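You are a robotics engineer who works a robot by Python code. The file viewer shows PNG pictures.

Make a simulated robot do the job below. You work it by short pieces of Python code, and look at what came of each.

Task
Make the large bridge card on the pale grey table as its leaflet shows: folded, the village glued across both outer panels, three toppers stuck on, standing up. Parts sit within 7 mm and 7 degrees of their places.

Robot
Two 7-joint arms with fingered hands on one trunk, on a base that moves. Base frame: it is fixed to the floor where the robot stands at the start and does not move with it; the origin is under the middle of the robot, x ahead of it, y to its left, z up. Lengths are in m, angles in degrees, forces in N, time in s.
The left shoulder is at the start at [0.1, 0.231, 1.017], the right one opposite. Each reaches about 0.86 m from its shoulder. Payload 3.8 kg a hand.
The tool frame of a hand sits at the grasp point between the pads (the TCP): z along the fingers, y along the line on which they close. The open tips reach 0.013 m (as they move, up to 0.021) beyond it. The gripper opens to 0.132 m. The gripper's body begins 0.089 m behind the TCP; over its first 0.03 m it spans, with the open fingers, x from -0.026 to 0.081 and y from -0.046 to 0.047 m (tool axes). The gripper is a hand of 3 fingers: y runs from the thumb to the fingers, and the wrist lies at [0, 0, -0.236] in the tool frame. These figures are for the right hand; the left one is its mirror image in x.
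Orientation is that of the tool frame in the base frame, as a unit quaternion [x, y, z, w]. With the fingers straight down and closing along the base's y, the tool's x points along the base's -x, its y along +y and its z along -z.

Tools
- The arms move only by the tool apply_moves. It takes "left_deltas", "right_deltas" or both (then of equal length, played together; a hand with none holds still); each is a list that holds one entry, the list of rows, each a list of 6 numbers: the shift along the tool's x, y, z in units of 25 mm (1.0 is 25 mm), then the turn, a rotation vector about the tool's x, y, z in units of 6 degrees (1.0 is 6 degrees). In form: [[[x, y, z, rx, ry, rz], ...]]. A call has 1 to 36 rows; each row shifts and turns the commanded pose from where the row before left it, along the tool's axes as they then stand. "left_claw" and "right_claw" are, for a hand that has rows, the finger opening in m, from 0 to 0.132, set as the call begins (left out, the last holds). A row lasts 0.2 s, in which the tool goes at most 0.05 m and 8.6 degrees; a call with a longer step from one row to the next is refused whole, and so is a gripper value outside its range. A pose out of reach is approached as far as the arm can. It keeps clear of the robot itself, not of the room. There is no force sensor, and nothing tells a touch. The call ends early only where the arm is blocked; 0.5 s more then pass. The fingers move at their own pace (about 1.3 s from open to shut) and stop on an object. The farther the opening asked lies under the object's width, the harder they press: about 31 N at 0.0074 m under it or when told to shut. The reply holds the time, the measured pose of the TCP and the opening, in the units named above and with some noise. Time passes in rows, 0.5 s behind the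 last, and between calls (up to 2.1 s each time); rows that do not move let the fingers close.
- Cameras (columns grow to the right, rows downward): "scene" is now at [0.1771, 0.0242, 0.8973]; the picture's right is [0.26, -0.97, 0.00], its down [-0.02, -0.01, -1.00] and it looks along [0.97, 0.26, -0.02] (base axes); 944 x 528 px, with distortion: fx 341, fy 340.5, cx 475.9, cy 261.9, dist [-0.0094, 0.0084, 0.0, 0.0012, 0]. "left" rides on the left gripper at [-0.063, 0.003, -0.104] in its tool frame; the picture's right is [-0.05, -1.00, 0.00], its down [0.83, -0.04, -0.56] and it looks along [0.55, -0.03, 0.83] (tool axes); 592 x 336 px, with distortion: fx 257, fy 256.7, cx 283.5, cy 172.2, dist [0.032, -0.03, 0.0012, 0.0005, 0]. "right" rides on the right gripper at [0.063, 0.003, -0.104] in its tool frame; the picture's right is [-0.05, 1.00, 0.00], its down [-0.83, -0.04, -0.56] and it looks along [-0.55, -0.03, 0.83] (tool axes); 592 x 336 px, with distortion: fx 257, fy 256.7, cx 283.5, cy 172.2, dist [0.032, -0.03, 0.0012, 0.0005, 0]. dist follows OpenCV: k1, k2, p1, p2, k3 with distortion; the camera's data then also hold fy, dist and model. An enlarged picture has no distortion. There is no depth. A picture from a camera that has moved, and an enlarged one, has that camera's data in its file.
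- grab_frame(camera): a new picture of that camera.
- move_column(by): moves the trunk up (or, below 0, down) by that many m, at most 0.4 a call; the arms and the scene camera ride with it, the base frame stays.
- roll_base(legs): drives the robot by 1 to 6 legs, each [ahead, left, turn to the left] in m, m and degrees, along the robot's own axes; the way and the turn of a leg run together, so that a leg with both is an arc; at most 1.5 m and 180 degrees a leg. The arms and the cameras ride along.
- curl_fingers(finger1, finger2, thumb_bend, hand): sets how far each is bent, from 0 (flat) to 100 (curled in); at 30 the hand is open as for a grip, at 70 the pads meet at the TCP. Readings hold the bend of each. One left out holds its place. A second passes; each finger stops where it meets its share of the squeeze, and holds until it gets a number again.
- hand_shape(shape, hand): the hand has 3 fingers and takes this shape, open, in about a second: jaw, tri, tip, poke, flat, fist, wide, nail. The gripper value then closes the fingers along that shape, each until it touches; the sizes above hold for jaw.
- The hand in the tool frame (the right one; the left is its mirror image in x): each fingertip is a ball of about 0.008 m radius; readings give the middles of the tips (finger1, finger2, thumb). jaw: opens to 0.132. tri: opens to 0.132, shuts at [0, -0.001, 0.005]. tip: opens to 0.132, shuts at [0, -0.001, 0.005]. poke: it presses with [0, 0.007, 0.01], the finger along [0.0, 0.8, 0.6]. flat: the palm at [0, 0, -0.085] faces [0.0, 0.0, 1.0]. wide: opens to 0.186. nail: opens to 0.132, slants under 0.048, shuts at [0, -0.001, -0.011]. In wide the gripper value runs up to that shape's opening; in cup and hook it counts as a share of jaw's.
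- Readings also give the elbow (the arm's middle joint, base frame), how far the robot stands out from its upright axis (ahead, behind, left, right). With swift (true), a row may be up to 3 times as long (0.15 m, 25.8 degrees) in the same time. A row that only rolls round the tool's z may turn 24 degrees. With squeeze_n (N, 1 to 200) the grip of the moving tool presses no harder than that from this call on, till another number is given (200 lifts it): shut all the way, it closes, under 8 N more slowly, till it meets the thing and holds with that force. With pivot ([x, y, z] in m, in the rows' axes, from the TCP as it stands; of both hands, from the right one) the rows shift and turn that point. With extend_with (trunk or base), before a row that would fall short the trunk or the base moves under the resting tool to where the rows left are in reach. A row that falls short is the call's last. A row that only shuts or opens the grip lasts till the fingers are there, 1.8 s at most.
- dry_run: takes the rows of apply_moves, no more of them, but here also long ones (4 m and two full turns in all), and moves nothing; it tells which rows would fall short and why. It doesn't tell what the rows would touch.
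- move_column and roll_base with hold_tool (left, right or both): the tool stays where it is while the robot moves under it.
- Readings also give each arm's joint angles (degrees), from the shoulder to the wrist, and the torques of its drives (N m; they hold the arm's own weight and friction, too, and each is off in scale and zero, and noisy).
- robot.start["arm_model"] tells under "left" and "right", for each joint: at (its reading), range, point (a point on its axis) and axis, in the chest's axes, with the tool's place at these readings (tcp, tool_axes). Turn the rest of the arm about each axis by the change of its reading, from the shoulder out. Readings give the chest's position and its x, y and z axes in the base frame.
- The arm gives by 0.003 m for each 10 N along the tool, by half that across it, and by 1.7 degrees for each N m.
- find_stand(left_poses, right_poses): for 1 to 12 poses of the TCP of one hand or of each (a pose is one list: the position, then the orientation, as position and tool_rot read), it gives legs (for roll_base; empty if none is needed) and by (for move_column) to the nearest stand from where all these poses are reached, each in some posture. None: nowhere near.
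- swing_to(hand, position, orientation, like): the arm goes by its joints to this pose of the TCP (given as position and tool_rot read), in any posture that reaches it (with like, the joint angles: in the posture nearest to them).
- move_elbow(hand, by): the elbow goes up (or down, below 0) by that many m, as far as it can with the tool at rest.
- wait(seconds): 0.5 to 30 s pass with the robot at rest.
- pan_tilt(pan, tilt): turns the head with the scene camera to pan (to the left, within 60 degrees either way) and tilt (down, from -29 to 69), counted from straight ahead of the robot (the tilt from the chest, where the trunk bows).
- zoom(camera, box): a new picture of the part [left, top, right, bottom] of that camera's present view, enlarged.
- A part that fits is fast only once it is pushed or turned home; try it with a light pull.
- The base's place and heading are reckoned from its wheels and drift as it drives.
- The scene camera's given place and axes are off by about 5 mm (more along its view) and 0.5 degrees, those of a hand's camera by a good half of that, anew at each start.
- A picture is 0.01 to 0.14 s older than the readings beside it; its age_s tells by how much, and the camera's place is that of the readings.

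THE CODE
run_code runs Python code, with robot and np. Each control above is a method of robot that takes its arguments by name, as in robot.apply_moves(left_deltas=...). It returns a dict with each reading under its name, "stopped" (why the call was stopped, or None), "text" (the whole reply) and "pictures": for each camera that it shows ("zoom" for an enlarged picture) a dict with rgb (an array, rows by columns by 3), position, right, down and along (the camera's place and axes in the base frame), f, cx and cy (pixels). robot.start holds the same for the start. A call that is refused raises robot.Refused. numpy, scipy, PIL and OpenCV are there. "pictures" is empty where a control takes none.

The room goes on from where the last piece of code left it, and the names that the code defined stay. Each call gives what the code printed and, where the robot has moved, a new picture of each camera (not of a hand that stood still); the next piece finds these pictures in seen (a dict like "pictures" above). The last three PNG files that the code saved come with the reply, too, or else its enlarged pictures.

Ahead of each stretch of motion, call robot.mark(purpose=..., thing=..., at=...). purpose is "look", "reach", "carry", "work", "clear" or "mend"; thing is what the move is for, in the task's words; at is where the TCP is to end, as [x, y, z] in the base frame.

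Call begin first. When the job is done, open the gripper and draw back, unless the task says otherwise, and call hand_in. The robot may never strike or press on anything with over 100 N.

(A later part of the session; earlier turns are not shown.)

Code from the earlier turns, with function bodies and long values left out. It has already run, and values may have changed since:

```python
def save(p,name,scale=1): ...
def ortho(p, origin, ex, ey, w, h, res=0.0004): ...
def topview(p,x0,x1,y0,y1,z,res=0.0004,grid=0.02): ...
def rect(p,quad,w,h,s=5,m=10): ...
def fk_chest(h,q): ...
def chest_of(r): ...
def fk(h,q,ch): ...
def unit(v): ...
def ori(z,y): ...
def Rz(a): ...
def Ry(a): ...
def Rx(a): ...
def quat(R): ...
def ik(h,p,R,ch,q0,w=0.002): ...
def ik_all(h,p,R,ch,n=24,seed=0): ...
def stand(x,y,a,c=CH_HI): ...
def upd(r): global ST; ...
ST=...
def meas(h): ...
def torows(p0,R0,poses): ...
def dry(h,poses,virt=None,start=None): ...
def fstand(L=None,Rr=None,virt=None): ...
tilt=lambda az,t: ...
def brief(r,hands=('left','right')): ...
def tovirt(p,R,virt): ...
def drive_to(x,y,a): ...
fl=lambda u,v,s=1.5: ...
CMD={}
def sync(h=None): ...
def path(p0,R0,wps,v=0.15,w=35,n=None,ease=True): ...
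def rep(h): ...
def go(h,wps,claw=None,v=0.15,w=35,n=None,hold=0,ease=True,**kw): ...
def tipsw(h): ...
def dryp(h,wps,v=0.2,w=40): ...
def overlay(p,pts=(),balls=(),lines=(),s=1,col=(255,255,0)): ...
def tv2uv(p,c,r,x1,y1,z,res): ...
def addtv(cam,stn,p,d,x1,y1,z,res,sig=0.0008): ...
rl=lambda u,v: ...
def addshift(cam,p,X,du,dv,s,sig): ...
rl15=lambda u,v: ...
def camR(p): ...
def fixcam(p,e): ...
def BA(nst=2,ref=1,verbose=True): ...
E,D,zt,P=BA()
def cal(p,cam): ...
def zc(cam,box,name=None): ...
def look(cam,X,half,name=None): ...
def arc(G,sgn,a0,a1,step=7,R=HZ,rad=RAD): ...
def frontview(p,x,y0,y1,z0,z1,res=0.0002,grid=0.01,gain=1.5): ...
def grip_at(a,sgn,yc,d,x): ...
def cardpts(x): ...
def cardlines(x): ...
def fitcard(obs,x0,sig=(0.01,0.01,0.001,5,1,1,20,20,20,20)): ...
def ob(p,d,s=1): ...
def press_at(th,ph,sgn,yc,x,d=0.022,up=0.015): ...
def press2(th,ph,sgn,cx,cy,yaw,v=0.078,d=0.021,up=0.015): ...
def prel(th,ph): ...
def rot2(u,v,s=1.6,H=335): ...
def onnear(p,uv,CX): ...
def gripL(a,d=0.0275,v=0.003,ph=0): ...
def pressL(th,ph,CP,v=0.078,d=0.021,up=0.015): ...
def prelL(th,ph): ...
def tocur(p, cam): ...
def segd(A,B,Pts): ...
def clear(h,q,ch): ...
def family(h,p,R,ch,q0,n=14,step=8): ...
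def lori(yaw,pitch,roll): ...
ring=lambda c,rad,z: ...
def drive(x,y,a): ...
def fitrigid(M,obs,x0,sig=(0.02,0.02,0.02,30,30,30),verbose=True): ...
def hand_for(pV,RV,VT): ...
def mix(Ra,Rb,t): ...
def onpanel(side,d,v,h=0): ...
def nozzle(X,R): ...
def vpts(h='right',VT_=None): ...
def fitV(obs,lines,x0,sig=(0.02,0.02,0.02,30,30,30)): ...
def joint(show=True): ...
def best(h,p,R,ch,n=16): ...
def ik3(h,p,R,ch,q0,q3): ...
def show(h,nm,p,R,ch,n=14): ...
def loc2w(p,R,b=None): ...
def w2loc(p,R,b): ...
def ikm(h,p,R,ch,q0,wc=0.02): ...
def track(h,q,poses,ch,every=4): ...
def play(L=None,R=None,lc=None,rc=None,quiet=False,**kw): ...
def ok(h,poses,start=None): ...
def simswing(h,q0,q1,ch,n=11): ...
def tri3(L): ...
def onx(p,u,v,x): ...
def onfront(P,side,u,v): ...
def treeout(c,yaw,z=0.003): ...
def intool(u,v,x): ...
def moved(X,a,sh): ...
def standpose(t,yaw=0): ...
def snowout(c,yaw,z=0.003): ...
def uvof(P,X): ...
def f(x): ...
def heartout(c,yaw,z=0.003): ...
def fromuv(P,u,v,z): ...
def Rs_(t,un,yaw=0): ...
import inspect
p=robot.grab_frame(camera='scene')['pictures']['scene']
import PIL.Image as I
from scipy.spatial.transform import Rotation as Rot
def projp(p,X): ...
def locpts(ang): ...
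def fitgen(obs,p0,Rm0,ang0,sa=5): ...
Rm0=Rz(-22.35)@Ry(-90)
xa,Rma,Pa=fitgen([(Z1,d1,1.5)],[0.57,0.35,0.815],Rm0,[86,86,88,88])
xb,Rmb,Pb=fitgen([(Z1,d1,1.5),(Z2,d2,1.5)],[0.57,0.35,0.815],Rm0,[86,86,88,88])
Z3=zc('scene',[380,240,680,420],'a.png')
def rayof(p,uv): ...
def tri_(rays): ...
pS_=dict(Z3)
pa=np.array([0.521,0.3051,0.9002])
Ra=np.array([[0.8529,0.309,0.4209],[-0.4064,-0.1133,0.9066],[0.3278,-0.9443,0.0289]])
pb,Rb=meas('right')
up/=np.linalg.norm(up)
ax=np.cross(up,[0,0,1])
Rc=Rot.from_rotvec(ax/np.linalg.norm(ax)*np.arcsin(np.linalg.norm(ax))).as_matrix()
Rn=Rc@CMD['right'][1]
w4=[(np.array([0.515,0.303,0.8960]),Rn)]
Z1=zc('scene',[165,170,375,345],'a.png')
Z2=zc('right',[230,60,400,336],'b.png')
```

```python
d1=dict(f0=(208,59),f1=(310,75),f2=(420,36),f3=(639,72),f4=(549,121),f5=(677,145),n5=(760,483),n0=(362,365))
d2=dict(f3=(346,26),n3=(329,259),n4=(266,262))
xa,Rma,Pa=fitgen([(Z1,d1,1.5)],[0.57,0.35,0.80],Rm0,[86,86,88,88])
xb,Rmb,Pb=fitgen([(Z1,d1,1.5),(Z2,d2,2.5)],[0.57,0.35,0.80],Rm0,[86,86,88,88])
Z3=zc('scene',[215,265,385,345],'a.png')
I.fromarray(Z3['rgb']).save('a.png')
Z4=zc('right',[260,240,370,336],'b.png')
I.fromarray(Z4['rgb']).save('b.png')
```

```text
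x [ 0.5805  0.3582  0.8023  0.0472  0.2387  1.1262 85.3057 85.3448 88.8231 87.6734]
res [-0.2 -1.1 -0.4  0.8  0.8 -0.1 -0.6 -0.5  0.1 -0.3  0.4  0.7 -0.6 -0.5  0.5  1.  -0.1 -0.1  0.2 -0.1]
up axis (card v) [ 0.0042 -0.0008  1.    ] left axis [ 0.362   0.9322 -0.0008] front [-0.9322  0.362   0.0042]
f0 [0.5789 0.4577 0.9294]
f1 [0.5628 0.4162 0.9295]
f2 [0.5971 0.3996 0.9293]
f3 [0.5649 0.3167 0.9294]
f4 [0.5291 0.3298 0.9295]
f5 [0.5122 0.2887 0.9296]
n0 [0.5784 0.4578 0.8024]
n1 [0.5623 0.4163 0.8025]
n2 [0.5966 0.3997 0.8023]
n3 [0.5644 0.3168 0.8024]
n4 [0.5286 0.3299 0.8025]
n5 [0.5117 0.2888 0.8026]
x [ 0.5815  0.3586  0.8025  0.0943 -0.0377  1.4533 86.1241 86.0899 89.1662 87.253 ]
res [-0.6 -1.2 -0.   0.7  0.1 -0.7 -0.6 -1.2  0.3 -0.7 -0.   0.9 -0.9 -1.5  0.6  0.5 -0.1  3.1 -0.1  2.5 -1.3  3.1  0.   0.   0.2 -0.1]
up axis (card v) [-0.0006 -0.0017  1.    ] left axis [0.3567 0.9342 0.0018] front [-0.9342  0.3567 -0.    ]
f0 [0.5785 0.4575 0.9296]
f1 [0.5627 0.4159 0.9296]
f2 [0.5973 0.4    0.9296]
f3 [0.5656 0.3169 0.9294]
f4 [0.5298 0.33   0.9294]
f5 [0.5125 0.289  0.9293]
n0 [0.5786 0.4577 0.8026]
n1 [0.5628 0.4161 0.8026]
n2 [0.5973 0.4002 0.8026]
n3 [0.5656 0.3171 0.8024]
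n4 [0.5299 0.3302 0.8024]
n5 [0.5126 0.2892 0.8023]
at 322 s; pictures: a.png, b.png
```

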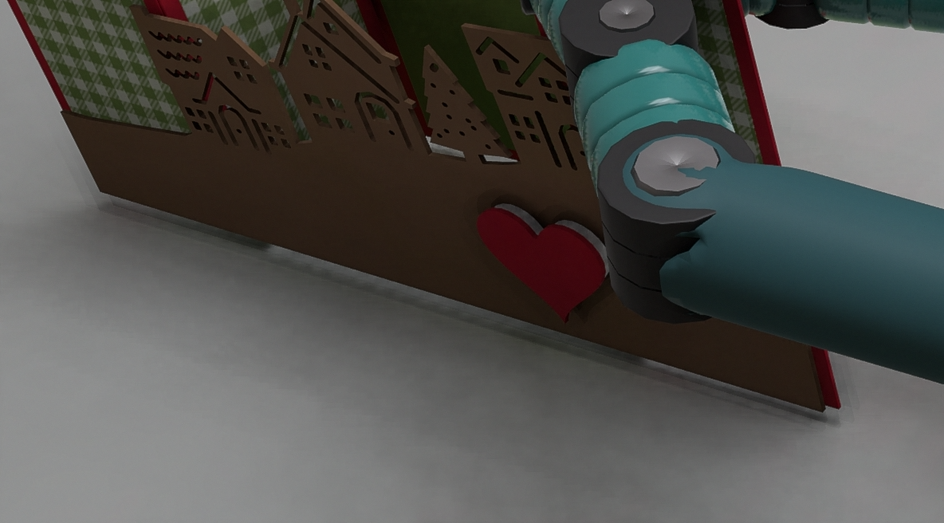

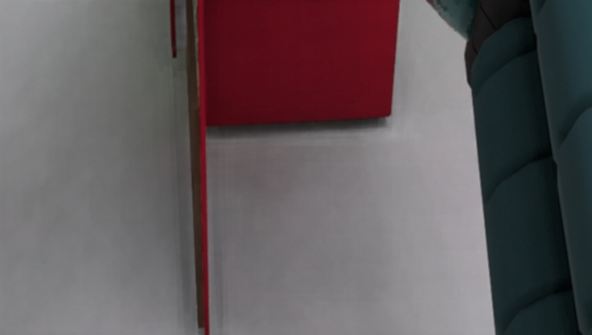

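```python
pD=np.array([0.515,0.303,0.8931])
r=go('right',[(pD,Rn)],claw=0,n=2,squeeze_n=9)
print(meas('right'))
Z3=zc('scene',[215,265,385,345],'a.png')
I.fromarray(Z3['rgb']).save('a.png')
Z4=zc('right',[260,240,370,336],'b.png')
I.fromarray(Z4['rgb']).save('b.png')
back=np.array([-0.362,-0.932,0])
wB=[(pD+0.03*back+[0,0,0.008],Rn),(pD+0.075*back+[-0.01,0,0.04],Rn),(pD+0.12*back+[-0.03,0,0.06],Rn)]
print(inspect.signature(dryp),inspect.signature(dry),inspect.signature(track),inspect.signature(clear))
try:
    print(ok('right',wB))
except Exception as e: print('ERR',e)
```

```text
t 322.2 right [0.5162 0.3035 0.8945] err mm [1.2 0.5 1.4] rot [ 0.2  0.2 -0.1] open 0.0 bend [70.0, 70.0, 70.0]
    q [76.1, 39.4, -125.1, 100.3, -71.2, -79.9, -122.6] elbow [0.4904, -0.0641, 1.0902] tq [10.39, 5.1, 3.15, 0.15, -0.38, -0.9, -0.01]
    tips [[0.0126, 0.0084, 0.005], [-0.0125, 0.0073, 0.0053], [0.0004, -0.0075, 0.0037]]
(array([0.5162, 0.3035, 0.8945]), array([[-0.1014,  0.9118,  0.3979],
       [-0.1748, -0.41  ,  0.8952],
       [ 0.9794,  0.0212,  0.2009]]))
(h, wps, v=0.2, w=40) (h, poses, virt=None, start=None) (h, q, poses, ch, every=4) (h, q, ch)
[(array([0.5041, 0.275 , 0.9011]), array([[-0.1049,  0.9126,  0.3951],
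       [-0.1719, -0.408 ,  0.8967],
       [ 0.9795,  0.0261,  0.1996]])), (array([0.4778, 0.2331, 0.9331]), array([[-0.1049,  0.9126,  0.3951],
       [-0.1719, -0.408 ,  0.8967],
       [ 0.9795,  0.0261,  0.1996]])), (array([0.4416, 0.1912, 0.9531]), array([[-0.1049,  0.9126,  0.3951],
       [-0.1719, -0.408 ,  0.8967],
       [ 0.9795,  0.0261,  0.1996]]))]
at 322 s; pictures: scene, right, a.png, b.png
```

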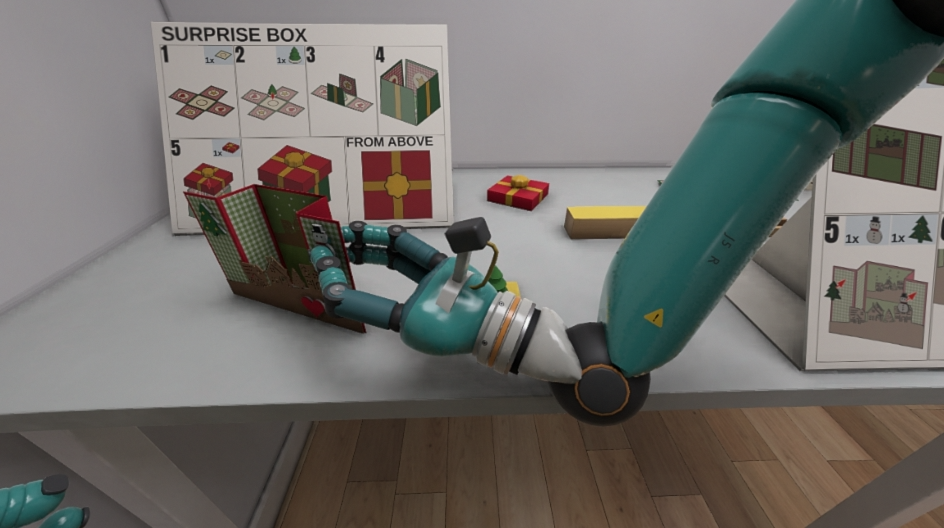

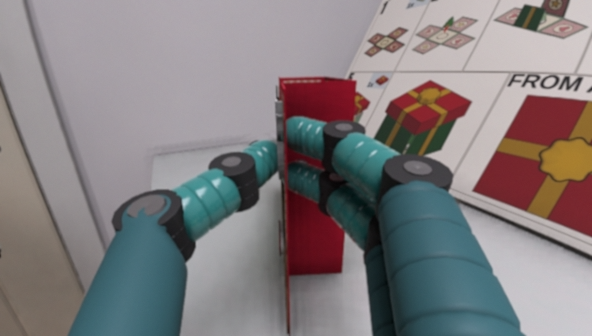

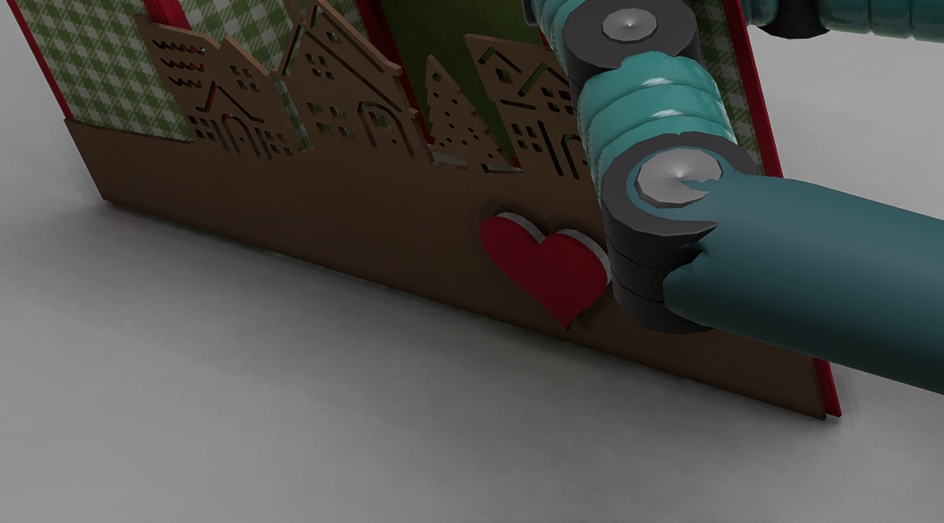

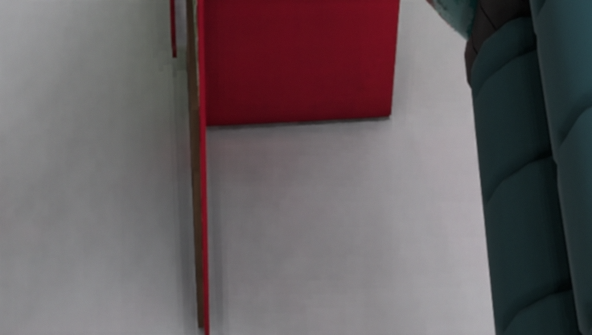

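```python
print(type(ST), [k for k in ST] if isinstance(ST,dict) else '')
ch=chest_of(ST)
qn=[76.1, 39.4, -125.1, 100.3, -71.2, -79.9, -122.6]
print(clear('right',qn,ch))
poses=path(*CMD['right'],wB,v=0.1,w=35)
print(len(poses))
print(track('right',qn,poses,ch,every=1))
```

```text
<class 'dict'> ['stopped', 'text', 'time', 'left_position', 'left_tool_rot', 'left_opening', 'left_shape', 'left_bend', 'left_fingertips', 'left_joint angles', 'left_joint torques', 'left_elbow', 'right_position', 'right_tool_rot', 'right_opening', 'right_shape', 'right_bend', 'right_fingertips', 'right_joint angles', 'right_joint torques', 'right_elbow', "right joints allow a turn about the tool's z of", 'trunk travel left (down, up)', 'robot x, y, heading', 'stands out', 'chest position', 'chest axes', 'head pan, tilt', 'pictures']
0.04433382995309228
10
   [0.513 0.297 0.894] [  76.   40. -126.  101.  -72.  -80. -123.] el [ 0.49 -0.07  1.09] e 0.000
   [0.508 0.284 0.898] [  76.   42. -126.  103.  -73.  -81. -124.] el [ 0.49 -0.08  1.1 ] e 0.000
   [0.501 0.269 0.904] [  76.   44. -127.  107.  -74.  -82. -125.] el [ 0.49 -0.09  1.1 ] e 0.000
   [0.494 0.256 0.914] [  76.   47. -128.  110.  -76.  -82. -126.] el [ 0.49 -0.1   1.11] e 0.000
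   [0.486 0.244 0.925] [  76.   50. -128.  114.  -77.  -82. -128.] el [ 0.49 -0.12  1.12] e 0.000
   [0.476 0.231 0.934] [  76.   53. -128.  118.  -79.  -82. -130.] el [ 0.49 -0.13  1.12] e 0.000
   [0.466 0.218 0.941] [  75.   55. -128.  121.  -81.  -82. -132.] el [ 0.49 -0.15  1.12] e 0.000
   [0.455 0.205 0.948] [  73.   58. -128.  124.  -83.  -81. -133.] el [ 0.48 -0.16  1.12] e 0.000
   [0.446 0.196 0.952] [  72.   60. -128.  126.  -85.  -81. -135.] el [ 0.48 -0.18  1.12] e 0.000
   [0.442 0.191 0.953] [  71.   60. -128.  127.  -86.  -81. -135.] el [ 0.47 -0.18  1.12] e 0.000
[  71.2058   60.4726 -127.571   127.0969  -85.7223  -80.6123 -135.1548]
at 322 s; pictures: none, as the robot has not moved
```

```python
import io,contextlib
q=np.array(qn)
for P_ in poses:
    with contextlib.redirect_stdout(io.StringIO()):
        q=track('right',q,[P_],ch,every=1)
    print(P_[0].round(3),round(clear('right',q,ch),3))
print(ST['trunk travel left (down, up)'],ST['stands out'],ST['chest position'])
```

```text
[0.513 0.297 0.894] 0.043
[0.508 0.284 0.898] 0.041
[0.501 0.269 0.904] 0.04
[0.494 0.256 0.914] 0.041
[0.486 0.244 0.925] 0.045
[0.476 0.231 0.934] 0.049
[0.466 0.218 0.941] 0.053
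[0.455 0.205 0.948] 0.058
[0.446 0.196 0.952] 0.062
[0.442 0.191 0.953] 0.064
[-0.478, 0.003] [0.495, 0.28, 0.442, 0.436] [0.0551, 0.1472, 1.1811]
at 322 s; pictures: none, as the robot has not moved
```

```python
robot.mark(purpose='clear',thing='card, standing up',at=[float(v) for v in wB[-1][0]])
r=go('right',[(pD,Rn)],claw=0.034,n=3,squeeze_n=9)
print(r['right_opening'])
if r['right_opening']>0.025:
    r=go('right',wB,claw=0.034,v=0.08,w=30)
else:
    print('not open yet')
Z1=zc('scene',[165,170,385,350],'a.png')
I.fromarray(Z1['rgb']).save('a.png')
```

```text
t 323.9 right [0.5162 0.3035 0.8945] err mm [1.2 0.5 1.4] rot [ 0.2  0.2 -0.1] open 0.032 bend [60.0, 60.0, 60.0]
    q [76.1, 39.5, -125.1, 100.4, -71.2, -79.9, -122.6] elbow [0.4904, -0.0641, 1.0902] tq [10.86, 5.04, 2.99, 0.6, -0.53, -1.02, -0.05]
    tips [[0.012, 0.0254, 0.0049], [-0.0123, 0.0252, 0.006], [0.0002, -0.0258, 0.0048]]
0.032
t 326.8 right [0.4428 0.1903 0.9549] err mm [ 1.2 -0.9  1.8] rot [0.2 0.2 0. ] open 0.032 bend [60.0, 59.0, 60.0]
    q [68.9, 62.1, -124.6, 127.6, -86.6, -78.2, -135.2] elbow [0.4708, -0.1913, 1.121] tq [7.92, 6.43, 2.27, 2.12, -0.66, -0.91, 0.02]
    tips [[0.012, 0.0254, 0.0049], [-0.0123, 0.0252, 0.006], [0.0002, -0.0258, 0.0048]]
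at 327 s; pictures: scene, right, a.png
```

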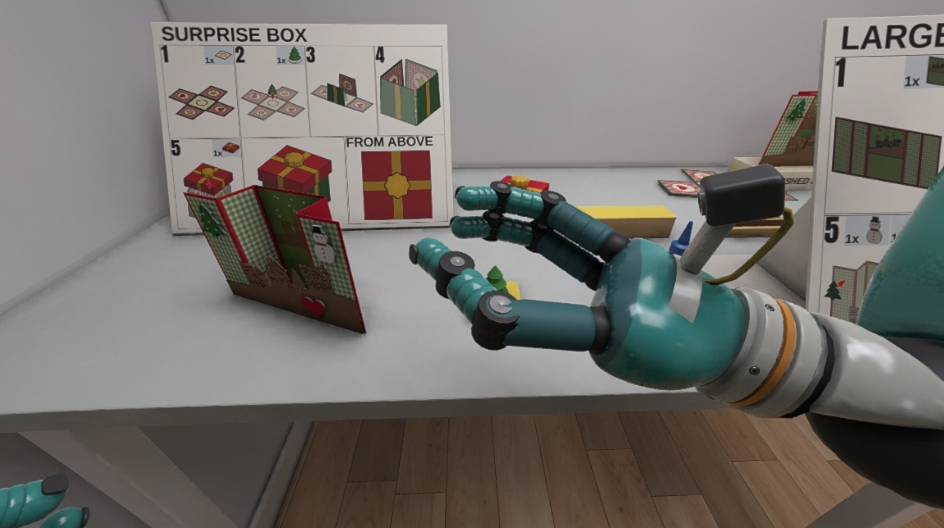

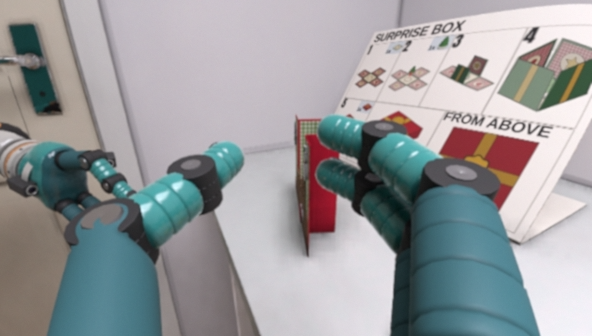

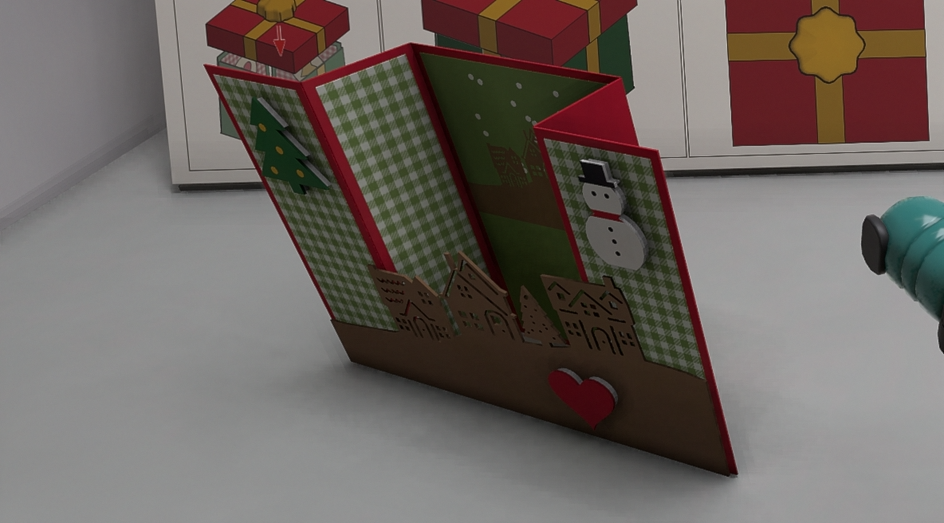

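```python
d1=dict(f0=(204,65),f1=(302,81),f2=(411,43),f3=(620,77),f4=(533,124),f5=(658,149),n5=(738,474),n0=(353,361))
xa,Rma,Pa=fitgen([(Z1,d1,1.5)],[0.57,0.35,0.80],Rm0,[86,86,88,88])
def uvfront(pic,uv,off):
    o,d=rayof(pic,uv); n=Rma[:,2]; X0=(Pa['n0']+Pa['n5'])/2+off*n
    X=o+d*((X0-o)@n)/(d@n); l=Rma.T@(X-Pa['n0'])
    return (round(-l[1]*1000,1),round(l[0]*1000,1))
for nm,uv,off in [('tree tip',(254,97),.0035),('tree trunk',(298,193),.0035),('hat top',(591,162),.0035),('snow bottom',(626,270),.0035),('heart tip',(593,428),.0045),('heart notch',(580,383),.0045),('village BL',(351,361),.001),('village TL',(330,319),.001),('village BR',(729,474),.001),('village TR',(701,379),.001)]:
    print(nm,uvfront(Z1,uv,off))
Zs=zc('scene',[740,80,860,200],'b.png')
I.fromarray(Zs['rgb']).save('b.png')
Zt=zc('scene',[440,160,820,330],'c.png')
I.fromarray(Zt['rgb']).save('c.png')
Z5=zc('scene',[165,170,385,350],'a.png')
I.fromarray(Z5['rgb']).save('a.png')
```

```text
x [ 0.5805  0.3582  0.7996 -0.1503  0.4717  0.8633 84.3655 84.0794 88.6809 88.0006]
res [-0.1 -0.7 -0.1  0.4  0.2 -0.2 -0.2 -0.3  0.3  0.5 -0.1 -0.1 -0.3 -0.2  0.2  0.6 -0.3 -0.4  0.1  0. ]
up axis (card v) [0.0082 0.0027 1.    ] left axis [ 0.3663  0.9305 -0.0055] front [-0.9305  0.3663  0.0067]
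f0 [0.5799 0.4587 0.9263]
f1 [0.5639 0.4173 0.9265]
f2 [0.5978 0.3999 0.9263]
f3 [0.5652 0.3172 0.9268]
f4 [0.5295 0.3303 0.9271]
f5 [0.5127 0.2892 0.9273]
n0 [0.5789 0.4584 0.7993]
n1 [0.5628 0.417  0.7995]
n2 [0.5967 0.3996 0.7993]
n3 [0.5642 0.3169 0.7998]
n4 [0.5284 0.33   0.8001]
n5 [0.5116 0.2888 0.8003]
tree tip (np.float64(24.2), np.float64(120.3))
tree trunk (np.float64(23.1), np.float64(84.3))
hat top (np.float64(160.0), np.float64(120.5))
snow bottom (np.float64(161.5), np.float64(83.5))
heart tip (np.float64(125.8), np.float64(7.6))
heart notch (np.float64(127.0), np.float64(29.0))
village BL (np.float64(1.1), np.float64(1.7))
village TL (np.float64(1.2), np.float64(22.7))
village BR (np.float64(179.3), np.float64(-0.5))
village TR (np.float64(177.6), np.float64(42.4))
at 327 s; pictures: b.png, c.png, a.png
```

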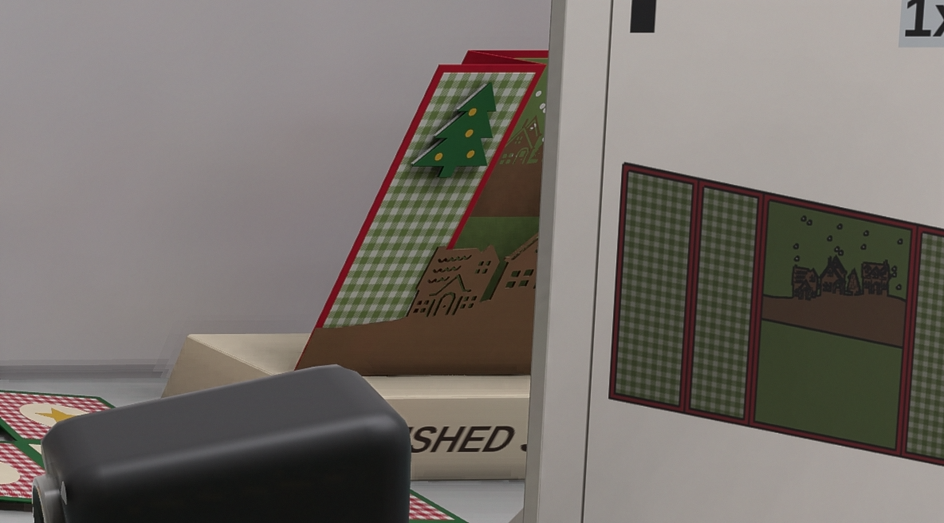

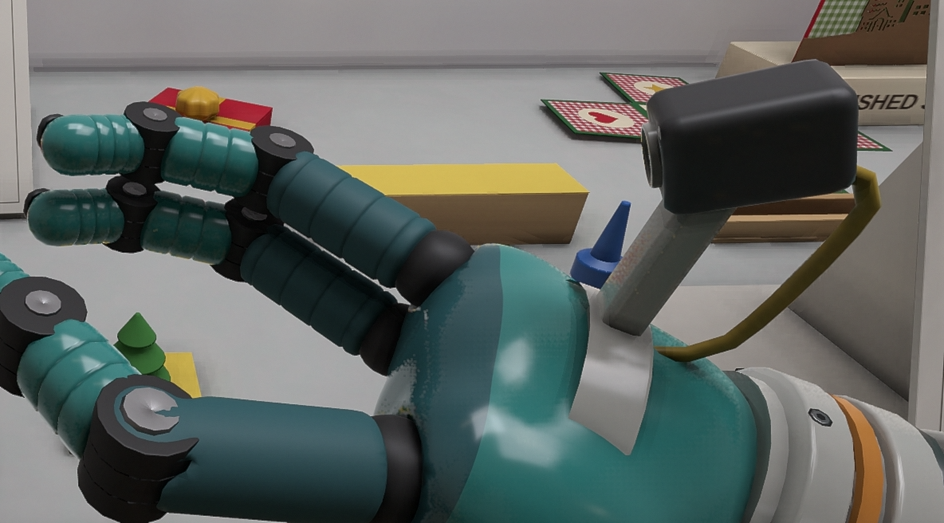

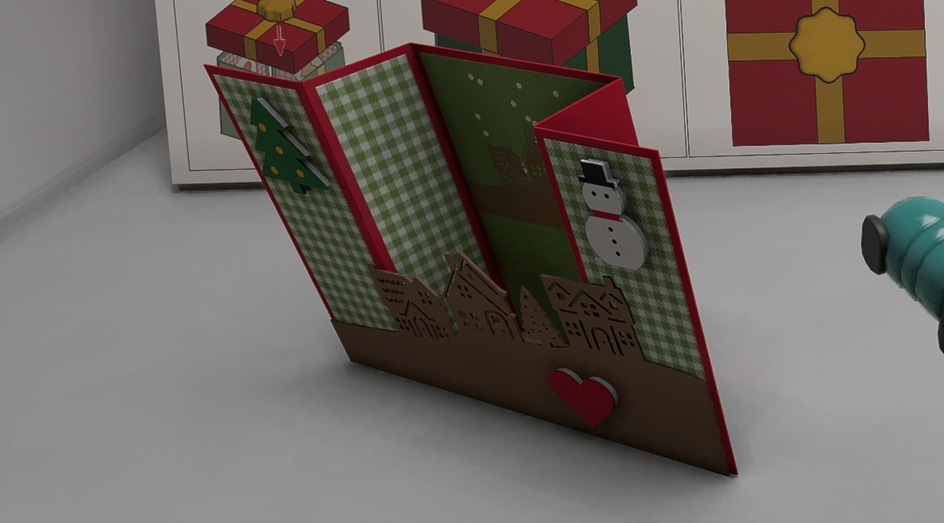

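```python
ZA=zc('scene',[175,170,280,228],'a.png'); I.fromarray(ZA['rgb']).save('a.png')
ZB_=zc('scene',[250,170,355,228],'b.png'); I.fromarray(ZB_['rgb']).save('b.png')
ZL=cal(robot.grab_frame(camera='left')['pictures']['left'],'left') if 'left' in E else robot.grab_frame(camera='left')['pictures']['left']
save(ZL,'c.png',2)
print(ZA['f'],ZB_['f'])
```

```text
3044.7 3040.0
at 327 s; pictures: a.png, b.png, c.png
```

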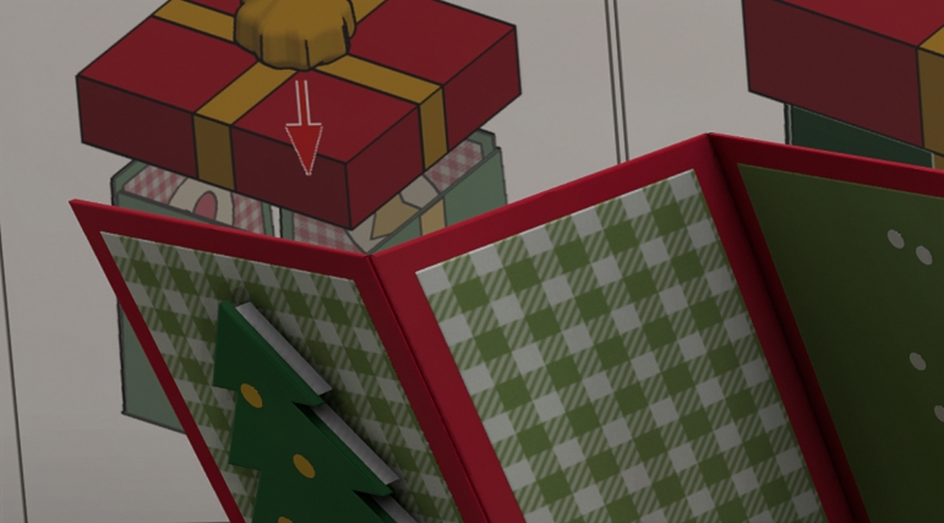

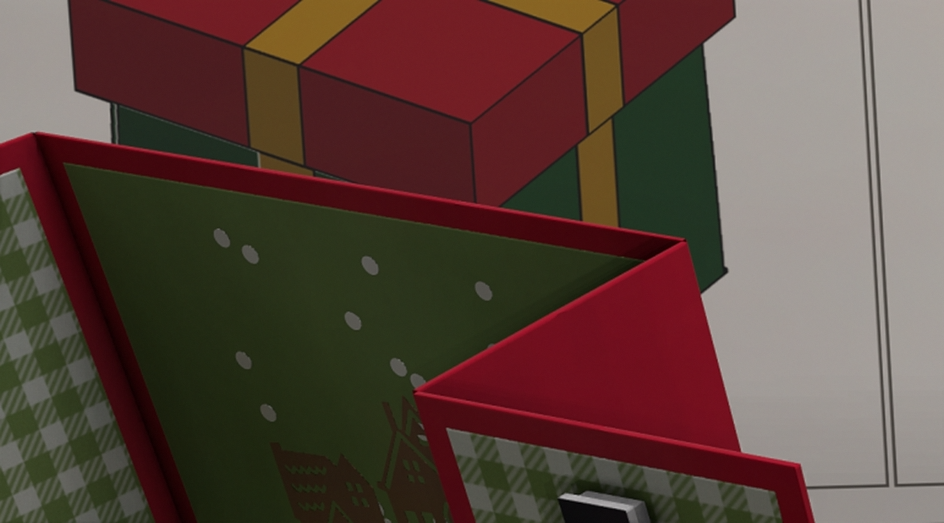

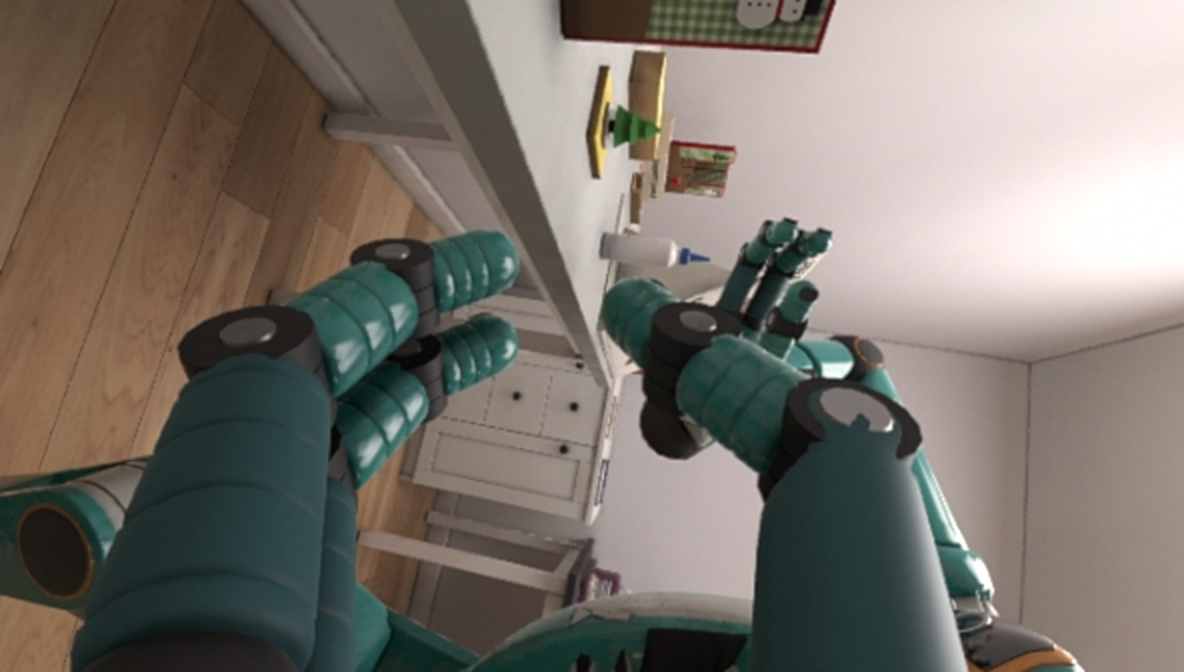

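```python
def hit(pic,uv,z=0.9267):
    o,d=rayof(pic,uv); return o+d*(z-o[2])/d[2]
F_=[hit(ZA,(71,200)),hit(ZA,(370,255)),hit(ZA,(709,133)),hit(ZB_,(685,240)),hit(ZB_,(416,391)),hit(ZB_,(799,464))]
print(hit(ZB_,(34,133))-F_[2])
D=[F_[i+1]-F_[i] for i in range(5)]
print([round(np.linalg.norm(d)*1000,1) for d in D])
A=[np.degrees(np.arctan2(d[1],d[0])) for d in D]
print(np.round(A,1),np.round(np.diff(A),1))
```

```text
[-0.0002  0.      0.    ]
[np.float64(43.3), np.float64(38.0), np.float64(89.0), np.float64(38.1), np.float64(43.8)]
[-110.9  -27.5 -111.2  159.2 -111.4] [  83.4  -83.7  270.3 -270.6]
at 327 s; pictures: none, as the robot has not moved
```

```python
from scipy.ndimage import map_coordinates, gaussian_filter
def redness(pic):
    a=pic['rgb'].astype(float)+2
    return gaussian_filter((a[...,0]-a[...,1])/(a[...,0]+a[...,1]),0.8)
def chan(pic,c): return gaussian_filter(pic['rgb'][...,c].astype(float),0.8)
def edgefit(pic,img,a,b,hw=5,n=60,sign=0):
    a=np.array(a,float);b=np.array(b,float);t=(b-a)/np.linalg.norm(b-a);nn=np.array([-t[1],t[0]])
    s=np.arange(-hw,hw+.01,0.25);pts=[]
    for l in np.linspace(0,1,n):
        c=a+(b-a)*l;Pp=c[None]+s[:,None]*nn[None]
        v=map_coordinates(img,[Pp[:,1],Pp[:,0]],order=1);g=np.gradient(v)
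        g=np.abs(g) if sign==0 else np.clip(g*sign,0,None)
        k=np.argmax(g);w=np.clip(g-0.5*g[k],0,None)*(np.abs(s-s[k])<2.5)
        pts.append(c+nn*(w@s)/max(w.sum(),1e-9))
    pts=np.array(pts);keep=np.ones(len(pts),bool)
    for _ in range(4):
        m=pts[keep].mean(0);u,sv,vt=np.linalg.svd(pts[keep]-m);e=(pts-m)@vt[1];keep=np.abs(e)<max(2*e[keep].std(),0.15)
    L_=np.linalg.norm(b-a)/2
    r1=rayof(pic,m-vt[0]*L_)[1];r2=rayof(pic,m+vt[0]*L_)[1];N=np.cross(r1,r2)
    return N/np.linalg.norm(N),e[keep].std(),keep.sum()
gA,gB=chan(ZA,1),chan(ZB_,1); rA,rB=chan(ZA,0),chan(ZB_,0)
Hs={'outL mat':edgefit(ZA,gA,(110,233),(345,278)),
    'outL top':edgefit(ZA,gA,(85,202),(355,252),hw=4),
    'wallL mat':edgefit(ZA,gA,(425,269),(685,173)),
    'wallL top':edgefit(ZA,redness(ZA),(515,203),(695,137),hw=4),
    'centre mat':edgefit(ZB_,gB,(75,165),(600,254),hw=4),
    'centre top':edgefit(ZB_,redness(ZB_),(45,134),(670,238),hw=4),
    'wallR top':edgefit(ZB_,redness(ZB_),(440,376),(635,265),hw=5),
    'outR mat':edgefit(ZB_,gB,(460,431),(765,489))}
# verticals from a whole-card view
ZV=zc('scene',[165,170,385,350],'a.png'); rV=redness(ZV)
Vs=[edgefit(ZV,rV,(235,126),(325,308),hw=3),edgefit(ZV,rV,(664,172),(733,455),hw=3),edgefit(ZV,chan(ZV,1),(320,97),(388,255),hw=3),edgefit(ZV,chan(ZV,1),(652,170),(698,365),hw=3),edgefit(ZV,chan(ZV,1),(409,65),(478,250),hw=3),edgefit(ZV,chan(ZV,1),(218,83),(330,310),hw=2.5)]
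for v in Vs: print(v[0].round(4),round(v[1],2),v[2])
u_,s_,vt=np.linalg.svd(np.array([v[0] for v in Vs]));upv=vt[2]*np.sign(vt[2][2]);print('up',upv,s_)
for upx in (np.array([0,0,1.]),upv):
    print('up',upx.round(4))
    for k,(N,e,c) in Hs.items():
        d=np.cross(N,upx);a=np.degrees(np.arctan2(d[1],d[0]))%180
        print('  ',k,round(a,2),round(e,2),c)
```

```text
[-0.6497  0.7602  0.0018] 0.07 46
[-0.3796  0.9252 -0.0003] 0.06 57
[-0.6009  0.7994  0.0016] 0.07 60
[-0.3851  0.9229  0.0052] 0.31 59
[-0.5422  0.8402  0.0009] 0.06 59
[-0.6441  0.7648  0.0147] 0.52 51
up [0.014  0.0042 0.9999] [2.4282 0.3218 0.0116]
up [0. 0. 1.]
   outL mat 68.58 0.07 52
   outL top 68.39 0.19 42
   wallL mat 153.15 0.06 58
   wallL top 152.73 0.06 58
   centre mat 68.79 0.08 57
   centre top 68.72 1.32 60
   wallR top 159.19 0.07 49
   outR mat 68.62 0.07 55
up [0.014  0.0042 0.9999]
   outL mat 67.8 0.07 52
   outL top 67.58 0.19 42
   wallL mat 154.78 0.06 58
   wallL top 154.39 0.06 58
   centre mat 67.84 0.08 57
   centre top 67.76 1.32 60
   wallR top 160.4 0.07 49
   outR mat 67.83 0.07 55
at 327 s; pictures: 762_zoom.png
```

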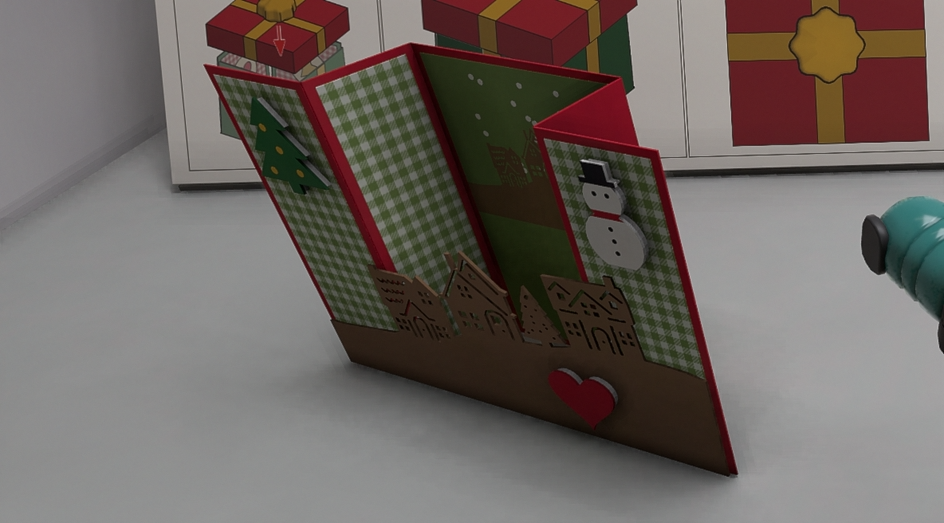

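Request:
hand_in()

```text
Handed in.
```

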